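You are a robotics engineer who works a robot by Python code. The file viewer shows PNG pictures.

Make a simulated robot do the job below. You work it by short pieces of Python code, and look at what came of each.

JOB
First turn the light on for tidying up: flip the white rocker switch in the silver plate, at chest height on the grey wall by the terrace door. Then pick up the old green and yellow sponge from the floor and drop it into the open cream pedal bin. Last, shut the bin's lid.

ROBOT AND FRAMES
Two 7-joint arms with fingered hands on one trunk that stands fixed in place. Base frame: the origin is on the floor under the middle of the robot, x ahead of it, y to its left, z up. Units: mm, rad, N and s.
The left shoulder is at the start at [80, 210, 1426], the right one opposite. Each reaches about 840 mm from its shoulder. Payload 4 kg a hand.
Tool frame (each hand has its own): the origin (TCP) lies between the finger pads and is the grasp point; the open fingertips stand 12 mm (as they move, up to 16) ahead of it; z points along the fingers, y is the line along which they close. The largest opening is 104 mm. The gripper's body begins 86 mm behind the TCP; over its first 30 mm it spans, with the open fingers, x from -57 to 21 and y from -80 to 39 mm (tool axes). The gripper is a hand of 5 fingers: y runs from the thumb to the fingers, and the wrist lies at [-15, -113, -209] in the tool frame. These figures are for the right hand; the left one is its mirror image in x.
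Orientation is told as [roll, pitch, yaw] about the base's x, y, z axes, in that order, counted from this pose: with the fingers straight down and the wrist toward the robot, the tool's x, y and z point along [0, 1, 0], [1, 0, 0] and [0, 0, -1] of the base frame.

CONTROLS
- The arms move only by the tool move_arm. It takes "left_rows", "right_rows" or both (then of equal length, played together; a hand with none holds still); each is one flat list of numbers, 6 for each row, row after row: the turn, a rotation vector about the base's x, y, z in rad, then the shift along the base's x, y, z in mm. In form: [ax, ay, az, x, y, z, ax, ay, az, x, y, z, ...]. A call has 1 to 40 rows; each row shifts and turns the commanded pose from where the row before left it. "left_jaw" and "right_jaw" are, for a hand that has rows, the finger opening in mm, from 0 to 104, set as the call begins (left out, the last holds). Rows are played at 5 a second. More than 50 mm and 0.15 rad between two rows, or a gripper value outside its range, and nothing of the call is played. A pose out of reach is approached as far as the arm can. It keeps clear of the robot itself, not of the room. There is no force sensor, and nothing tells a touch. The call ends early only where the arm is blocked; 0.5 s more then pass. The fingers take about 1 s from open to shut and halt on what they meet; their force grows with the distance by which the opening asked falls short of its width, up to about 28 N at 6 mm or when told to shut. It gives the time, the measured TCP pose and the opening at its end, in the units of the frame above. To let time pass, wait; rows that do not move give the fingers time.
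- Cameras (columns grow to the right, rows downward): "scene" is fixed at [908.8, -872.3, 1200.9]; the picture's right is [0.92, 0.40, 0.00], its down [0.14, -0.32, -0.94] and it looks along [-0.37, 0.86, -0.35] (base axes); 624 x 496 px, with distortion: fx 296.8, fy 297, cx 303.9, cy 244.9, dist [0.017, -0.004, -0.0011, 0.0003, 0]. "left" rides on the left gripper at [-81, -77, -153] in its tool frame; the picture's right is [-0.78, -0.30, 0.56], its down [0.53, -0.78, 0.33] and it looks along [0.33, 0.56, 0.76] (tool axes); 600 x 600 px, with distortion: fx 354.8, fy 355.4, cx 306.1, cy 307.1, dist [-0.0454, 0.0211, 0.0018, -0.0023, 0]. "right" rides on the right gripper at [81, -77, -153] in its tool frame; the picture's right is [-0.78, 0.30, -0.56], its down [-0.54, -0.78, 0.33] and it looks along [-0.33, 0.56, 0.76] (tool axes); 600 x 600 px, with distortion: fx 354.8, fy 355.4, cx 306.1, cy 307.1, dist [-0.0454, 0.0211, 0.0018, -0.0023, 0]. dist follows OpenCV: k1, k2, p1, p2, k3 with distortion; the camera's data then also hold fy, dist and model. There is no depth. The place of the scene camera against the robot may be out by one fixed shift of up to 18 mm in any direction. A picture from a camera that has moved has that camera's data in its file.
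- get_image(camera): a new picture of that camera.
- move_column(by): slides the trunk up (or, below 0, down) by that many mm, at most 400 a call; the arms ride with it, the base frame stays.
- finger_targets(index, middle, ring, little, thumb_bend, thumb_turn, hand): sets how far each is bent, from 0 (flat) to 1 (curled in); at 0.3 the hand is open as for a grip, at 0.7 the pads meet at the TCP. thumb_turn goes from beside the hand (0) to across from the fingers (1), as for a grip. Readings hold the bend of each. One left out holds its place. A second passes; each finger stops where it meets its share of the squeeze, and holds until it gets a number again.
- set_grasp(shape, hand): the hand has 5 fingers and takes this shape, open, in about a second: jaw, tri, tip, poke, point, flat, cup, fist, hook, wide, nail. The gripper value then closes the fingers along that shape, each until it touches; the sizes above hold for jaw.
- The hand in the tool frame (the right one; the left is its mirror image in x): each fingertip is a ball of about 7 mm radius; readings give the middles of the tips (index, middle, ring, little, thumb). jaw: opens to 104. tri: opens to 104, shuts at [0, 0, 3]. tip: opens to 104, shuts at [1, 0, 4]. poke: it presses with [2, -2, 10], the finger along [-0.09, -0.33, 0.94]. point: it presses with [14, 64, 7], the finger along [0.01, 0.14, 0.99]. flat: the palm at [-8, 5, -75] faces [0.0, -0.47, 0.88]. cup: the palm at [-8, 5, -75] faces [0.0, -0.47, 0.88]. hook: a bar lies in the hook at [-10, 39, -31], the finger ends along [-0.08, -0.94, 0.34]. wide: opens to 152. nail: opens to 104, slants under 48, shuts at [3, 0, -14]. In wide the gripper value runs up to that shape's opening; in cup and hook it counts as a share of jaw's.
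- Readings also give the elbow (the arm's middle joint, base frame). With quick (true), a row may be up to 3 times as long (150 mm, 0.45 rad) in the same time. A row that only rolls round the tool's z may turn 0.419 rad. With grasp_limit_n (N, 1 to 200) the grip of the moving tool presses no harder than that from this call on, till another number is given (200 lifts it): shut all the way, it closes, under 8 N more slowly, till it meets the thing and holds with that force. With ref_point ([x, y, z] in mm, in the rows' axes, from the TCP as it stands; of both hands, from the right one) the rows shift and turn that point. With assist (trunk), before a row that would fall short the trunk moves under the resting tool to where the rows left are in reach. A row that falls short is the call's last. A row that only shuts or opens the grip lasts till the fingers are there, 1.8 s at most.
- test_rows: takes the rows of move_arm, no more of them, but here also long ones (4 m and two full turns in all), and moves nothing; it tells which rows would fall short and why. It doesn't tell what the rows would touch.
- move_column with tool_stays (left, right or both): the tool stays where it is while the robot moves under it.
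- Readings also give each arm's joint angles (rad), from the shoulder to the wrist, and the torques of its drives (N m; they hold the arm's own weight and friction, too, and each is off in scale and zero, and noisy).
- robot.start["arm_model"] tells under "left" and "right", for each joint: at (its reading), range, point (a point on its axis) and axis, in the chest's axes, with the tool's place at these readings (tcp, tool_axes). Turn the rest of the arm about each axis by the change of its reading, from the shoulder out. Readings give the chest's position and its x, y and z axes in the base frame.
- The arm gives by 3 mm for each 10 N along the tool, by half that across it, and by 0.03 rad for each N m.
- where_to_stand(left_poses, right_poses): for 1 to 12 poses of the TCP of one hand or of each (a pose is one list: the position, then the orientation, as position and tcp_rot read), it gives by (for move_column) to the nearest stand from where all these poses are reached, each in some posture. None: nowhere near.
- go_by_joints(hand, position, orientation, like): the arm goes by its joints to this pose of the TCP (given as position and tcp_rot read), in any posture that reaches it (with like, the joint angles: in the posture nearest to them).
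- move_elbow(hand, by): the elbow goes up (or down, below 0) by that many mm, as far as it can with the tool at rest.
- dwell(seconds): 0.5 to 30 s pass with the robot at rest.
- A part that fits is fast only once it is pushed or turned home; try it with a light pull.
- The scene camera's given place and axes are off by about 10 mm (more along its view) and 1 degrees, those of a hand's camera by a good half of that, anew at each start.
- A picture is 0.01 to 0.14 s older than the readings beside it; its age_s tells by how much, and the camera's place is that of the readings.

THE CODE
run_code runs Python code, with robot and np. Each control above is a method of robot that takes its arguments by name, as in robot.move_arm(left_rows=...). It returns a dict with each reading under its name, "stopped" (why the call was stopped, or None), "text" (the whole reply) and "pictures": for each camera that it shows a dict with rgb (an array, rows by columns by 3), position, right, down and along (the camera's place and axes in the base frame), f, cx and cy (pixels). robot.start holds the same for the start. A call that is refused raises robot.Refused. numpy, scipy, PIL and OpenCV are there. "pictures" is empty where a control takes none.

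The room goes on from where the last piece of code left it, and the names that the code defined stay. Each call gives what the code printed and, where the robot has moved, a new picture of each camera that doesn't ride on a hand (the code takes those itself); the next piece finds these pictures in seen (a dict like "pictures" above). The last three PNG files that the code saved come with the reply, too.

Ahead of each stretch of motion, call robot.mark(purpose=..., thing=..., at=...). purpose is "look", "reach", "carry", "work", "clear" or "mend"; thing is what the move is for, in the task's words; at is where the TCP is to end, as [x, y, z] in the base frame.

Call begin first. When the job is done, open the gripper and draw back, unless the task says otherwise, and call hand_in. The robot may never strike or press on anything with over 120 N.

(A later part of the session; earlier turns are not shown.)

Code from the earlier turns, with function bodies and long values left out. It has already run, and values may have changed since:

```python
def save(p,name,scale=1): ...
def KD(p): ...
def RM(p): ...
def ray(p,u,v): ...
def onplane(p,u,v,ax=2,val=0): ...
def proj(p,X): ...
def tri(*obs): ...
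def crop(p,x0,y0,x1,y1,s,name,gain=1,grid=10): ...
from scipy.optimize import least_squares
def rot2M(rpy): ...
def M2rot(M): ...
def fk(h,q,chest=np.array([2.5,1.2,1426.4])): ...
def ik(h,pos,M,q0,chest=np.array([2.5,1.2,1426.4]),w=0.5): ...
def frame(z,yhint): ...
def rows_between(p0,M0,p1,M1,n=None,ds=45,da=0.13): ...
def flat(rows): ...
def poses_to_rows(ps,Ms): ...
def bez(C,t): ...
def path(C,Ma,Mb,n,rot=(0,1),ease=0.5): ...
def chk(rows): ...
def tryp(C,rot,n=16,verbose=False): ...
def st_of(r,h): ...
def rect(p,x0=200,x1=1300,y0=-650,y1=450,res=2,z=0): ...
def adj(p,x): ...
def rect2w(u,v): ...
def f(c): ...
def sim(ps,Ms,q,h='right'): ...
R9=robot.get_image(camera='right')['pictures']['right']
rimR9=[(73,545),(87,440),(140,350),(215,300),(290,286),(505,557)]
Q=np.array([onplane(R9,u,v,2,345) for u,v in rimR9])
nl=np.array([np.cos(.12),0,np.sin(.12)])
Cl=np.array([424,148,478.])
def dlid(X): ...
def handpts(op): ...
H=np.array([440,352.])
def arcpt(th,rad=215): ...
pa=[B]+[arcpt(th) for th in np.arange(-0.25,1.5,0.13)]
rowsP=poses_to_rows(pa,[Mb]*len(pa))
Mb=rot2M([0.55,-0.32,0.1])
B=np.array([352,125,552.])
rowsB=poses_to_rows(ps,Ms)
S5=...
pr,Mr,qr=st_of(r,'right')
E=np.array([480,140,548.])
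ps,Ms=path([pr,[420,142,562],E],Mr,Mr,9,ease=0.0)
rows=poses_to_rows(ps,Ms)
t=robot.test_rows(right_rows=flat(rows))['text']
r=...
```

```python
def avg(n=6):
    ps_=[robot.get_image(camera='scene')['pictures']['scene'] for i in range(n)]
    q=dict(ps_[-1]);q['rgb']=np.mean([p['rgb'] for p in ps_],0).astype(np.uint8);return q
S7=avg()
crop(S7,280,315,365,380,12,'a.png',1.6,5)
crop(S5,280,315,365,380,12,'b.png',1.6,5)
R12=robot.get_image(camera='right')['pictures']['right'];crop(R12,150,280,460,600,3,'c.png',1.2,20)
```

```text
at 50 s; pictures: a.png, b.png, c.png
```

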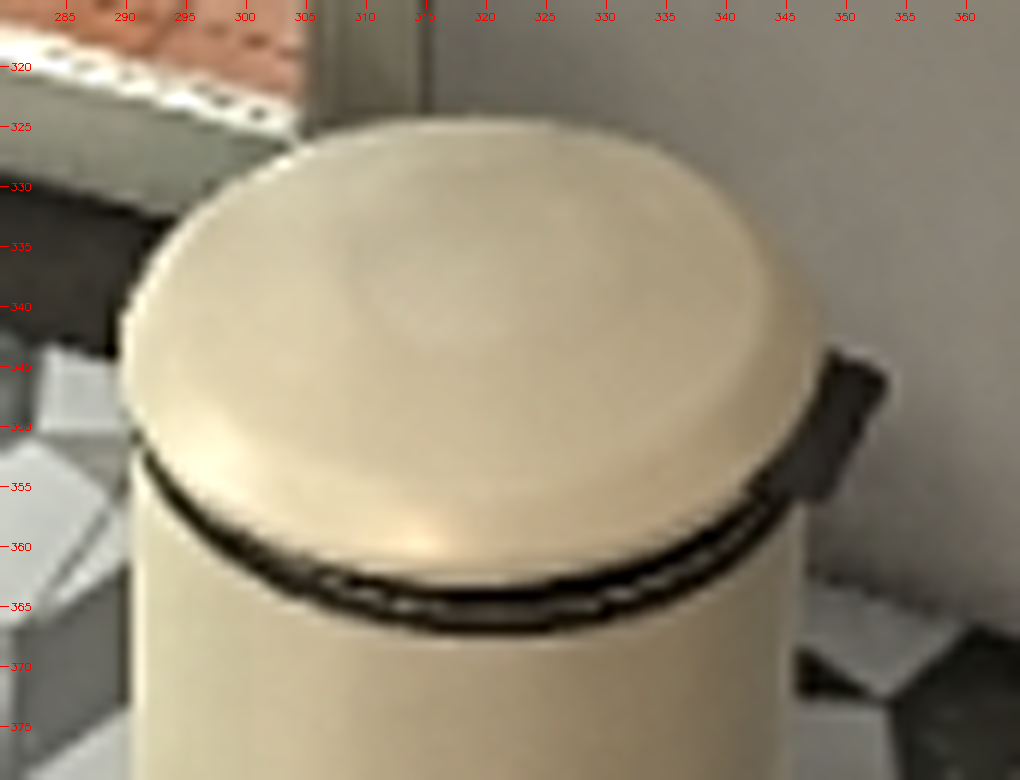

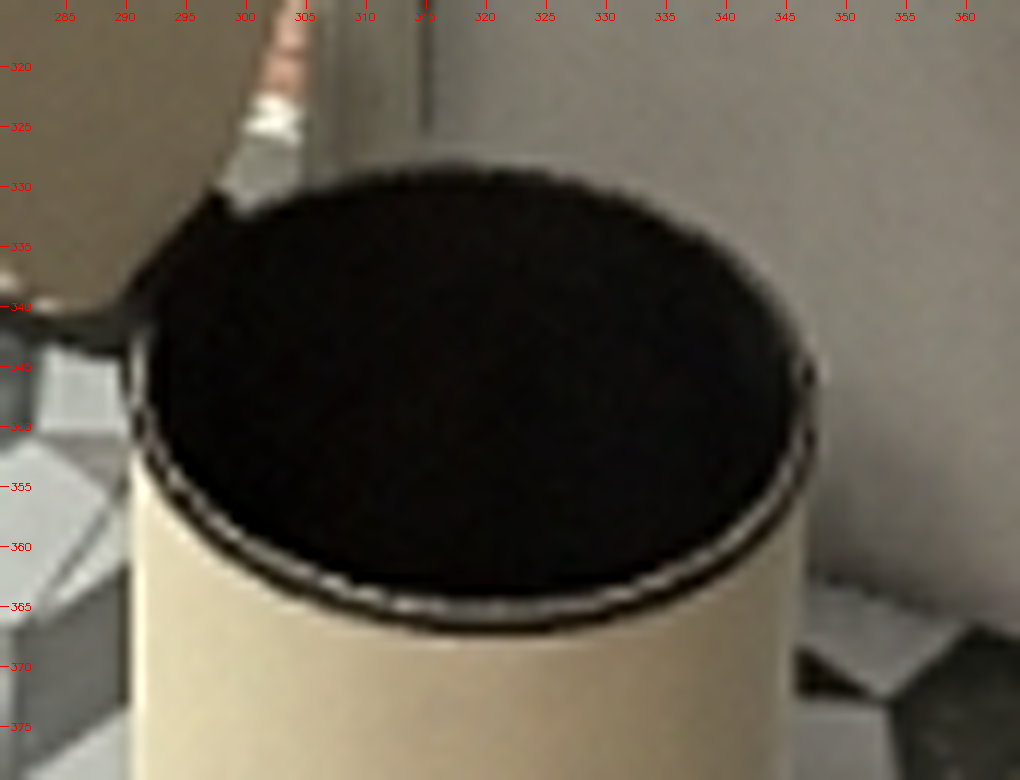

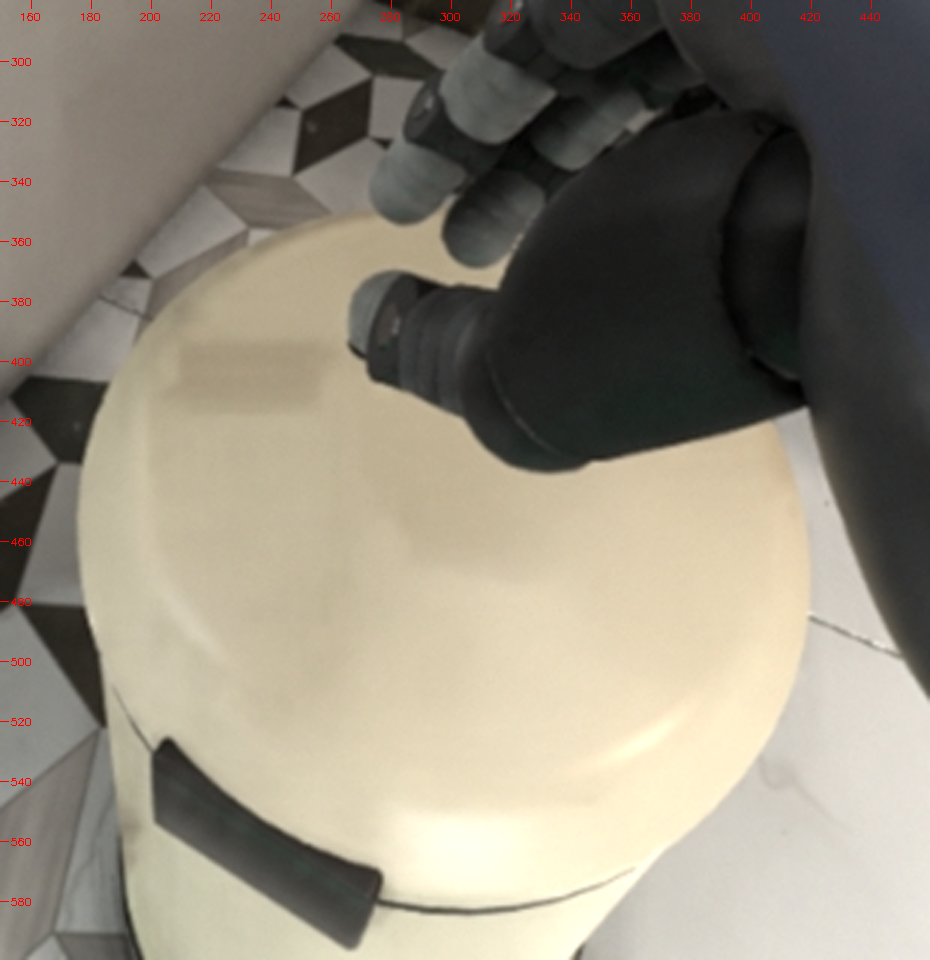

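```python
r=robot.dwell(seconds=1.5)
S8=avg()
crop(S8,280,315,365,380,12,'a.png',1.6,5)
R13=robot.get_image(camera='right')['pictures']['right'];crop(R13,150,280,460,600,3,'c.png',1.2,20)
for u in (300,310,320,330,338):
    print(u,'open',S5['rgb'][354:370,u,1]);print(u,'S7  ',S7['rgb'][354:370,u,1]);print(u,'S8  ',S8['rgb'][354:370,u,1])
```

```text
300 open [  3   3   4   0   0  28  67  27  63 127 126 125 126 127 126 126]
300 S7   [151 151 153 141 128  61  31  21  64 123 121 119 119 120 119 119]
300 S8   [146 146 146 146 149 129 100  25  61 123 121 118 119 118 119 119]
310 open [  4   5   7   6   4   5   4   4   2  10  95  27  49 107 109 108]
310 S7   [128 135 135 137 138 140 138 119 107  12  67  19  48 105 108 106]
310 S8   [120 125 130 134 136 139 140 141 142 114 102  26  47 105 108 106]
320 open [ 5  5  6  5  5  6  6  5  4  3  1 48 51 11 90 96]
320 S7   [117 120 119 116 116 116 116 111 100  92   1  28  38  12  90  96]
320 S8   [113 113 113 114 116 115 115 116 117 117 108  92  42  10  89  94]
330 open [ 7  6  7  6  7  6  6  5  4  2 57 34  7 67 76 76]
330 S7   [104 102 101 102 102 103  95  86  27   0  35   8   7  68  78  76]
330 S8   [108 107 104 100  97  97  97  97 100  89  75  35   5  66  76  74]
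338 open [ 5  6  6  6  6  4 17 64 26  6 67 69 67 67 66 66]
338 S7   [93 95 96 82 77 11  9 42 19  7 68 70 67 68 67 67]
338 S8   [92 90 89 88 88 90 84 73 29  5 68 70 68 68 67 66]
at 51 s; pictures: scene, a.png, c.png
```

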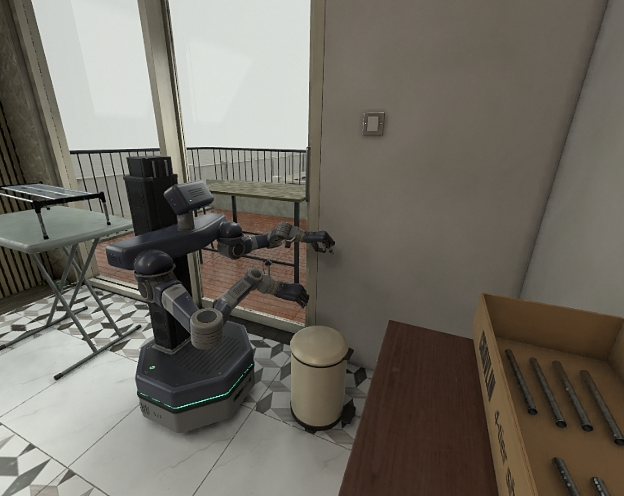

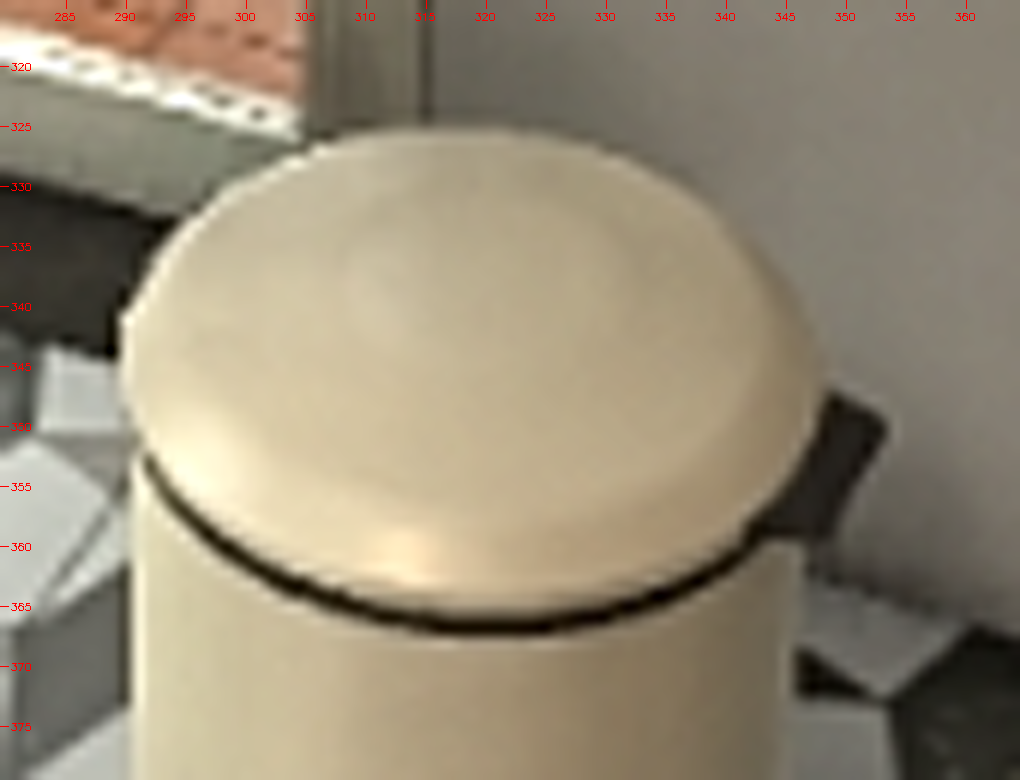

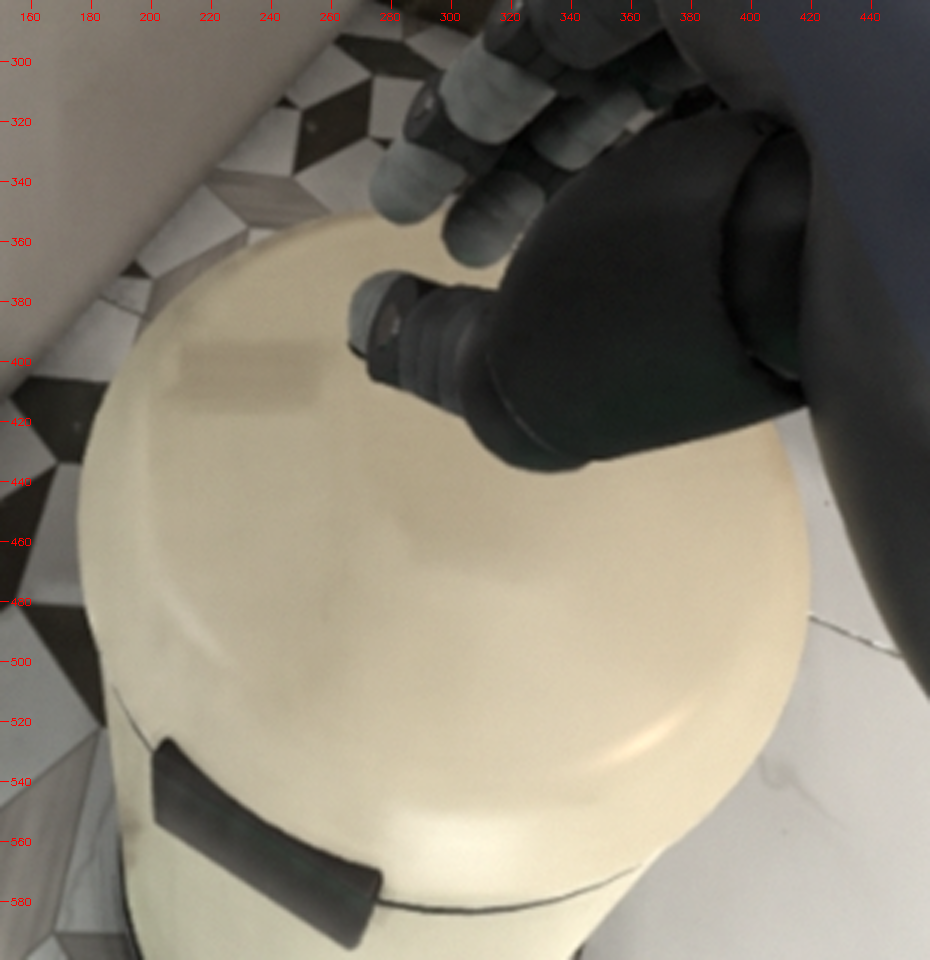

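```python
pr,Mr,qr=st_of(r,'right')
E=np.array([465,-10,630.])
rows=poses_to_rows(*path([pr,E],Mr,rot2M([0.4,-0.32,0.1]),6,ease=0.5));chk(rows)
t=robot.test_rows(right_rows=flat(rows))['text'];print(t.split('\n')[0])
if t.startswith('every'):
    robot.mark(purpose="clear",thing="bin's lid",at=list(map(float,E)))
    r=robot.move_arm(right_rows=flat(rows),right_jaw=104)
    r=robot.set_grasp(shape='jaw',hand='left')
    print(r['text'])
    S9=avg(3);save(S9,'a.png',2)
```

```text
n 6 max step 35.1 max turn 0.03
every row is in reach
t: 54.2
left_position: [538.3, 335.2, 699.9]
left_tcp_rot: [0.251, -0.698, 0.002]
left_opening: 96.5
left_shape: jaw
left_bend: [0.33, 0.32, 0.36, 0.42, 0.33, 0.98]
left_fingertips: [[-5.0, 53.7, 4.6], [10.7, 55.6, 4.1], [28.1, 51.0, 2.3], [43.4, 47.1, -14.2], [0.0, -55.3, 2.5]]
left_joint angles: [1.307, 1.468, -1.093, 2.084, 0.625, -1.173, 0.752]
left_joint torques: [-0.02, 8.9, 5.06, -0.91, -1.1, 0.82, 0.02]
left_elbow: [140.4, 500.2, 654.8]
right_position: [465.1, -10.2, 631.3]
right_tcp_rot: [0.405, -0.322, 0.099]
right_opening: 97.7
right_shape: jaw
right_bend: [0.31, 0.3, 0.3, 0.33, 0.33, 0.97]
right_fingertips: [[6.0, 56.8, 3.0], [-11.2, 59.2, 4.6], [-27.0, 58.0, 0.0], [-42.8, 54.6, -17.0], [1.2, -58.8, 1.9]]
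right_joint angles: [0.714, 1.689, -1.283, 2.131, -2.204, 1.18, -1.602]
right_joint torques: [-0.21, 9.46, 4.02, -0.68, -1.17, -0.57, 0.02]
right_elbow: [292.8, -419.9, 725.3]
trunk travel left (down, up): [-71.0, 769.0]
chest position: [0.8, 0.1, 694.1]
chest axes: [[1.0, 0.0, -0.0022], [0.0, 1.0, -0.0006], [0.0022, 0.0006, 1.0]]
at 55 s; pictures: scene, a.png
```

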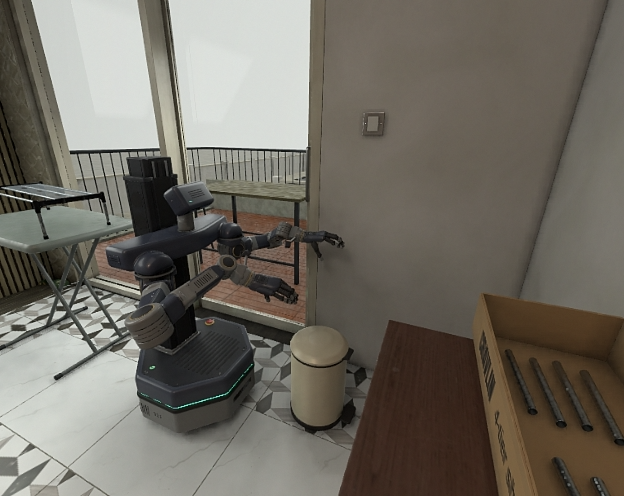

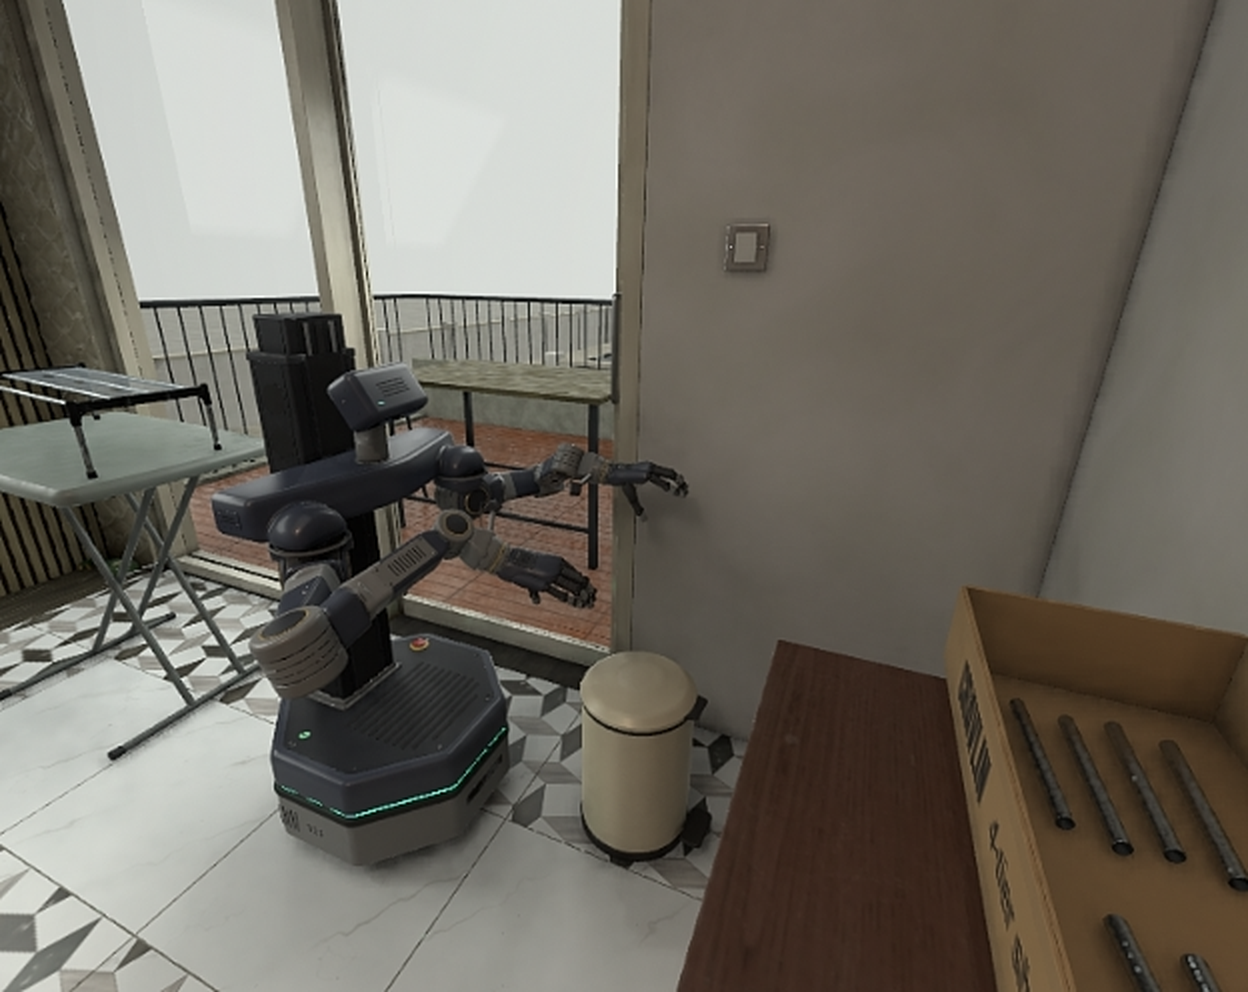

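Request:
hand_in()

```text
Handed in.
```

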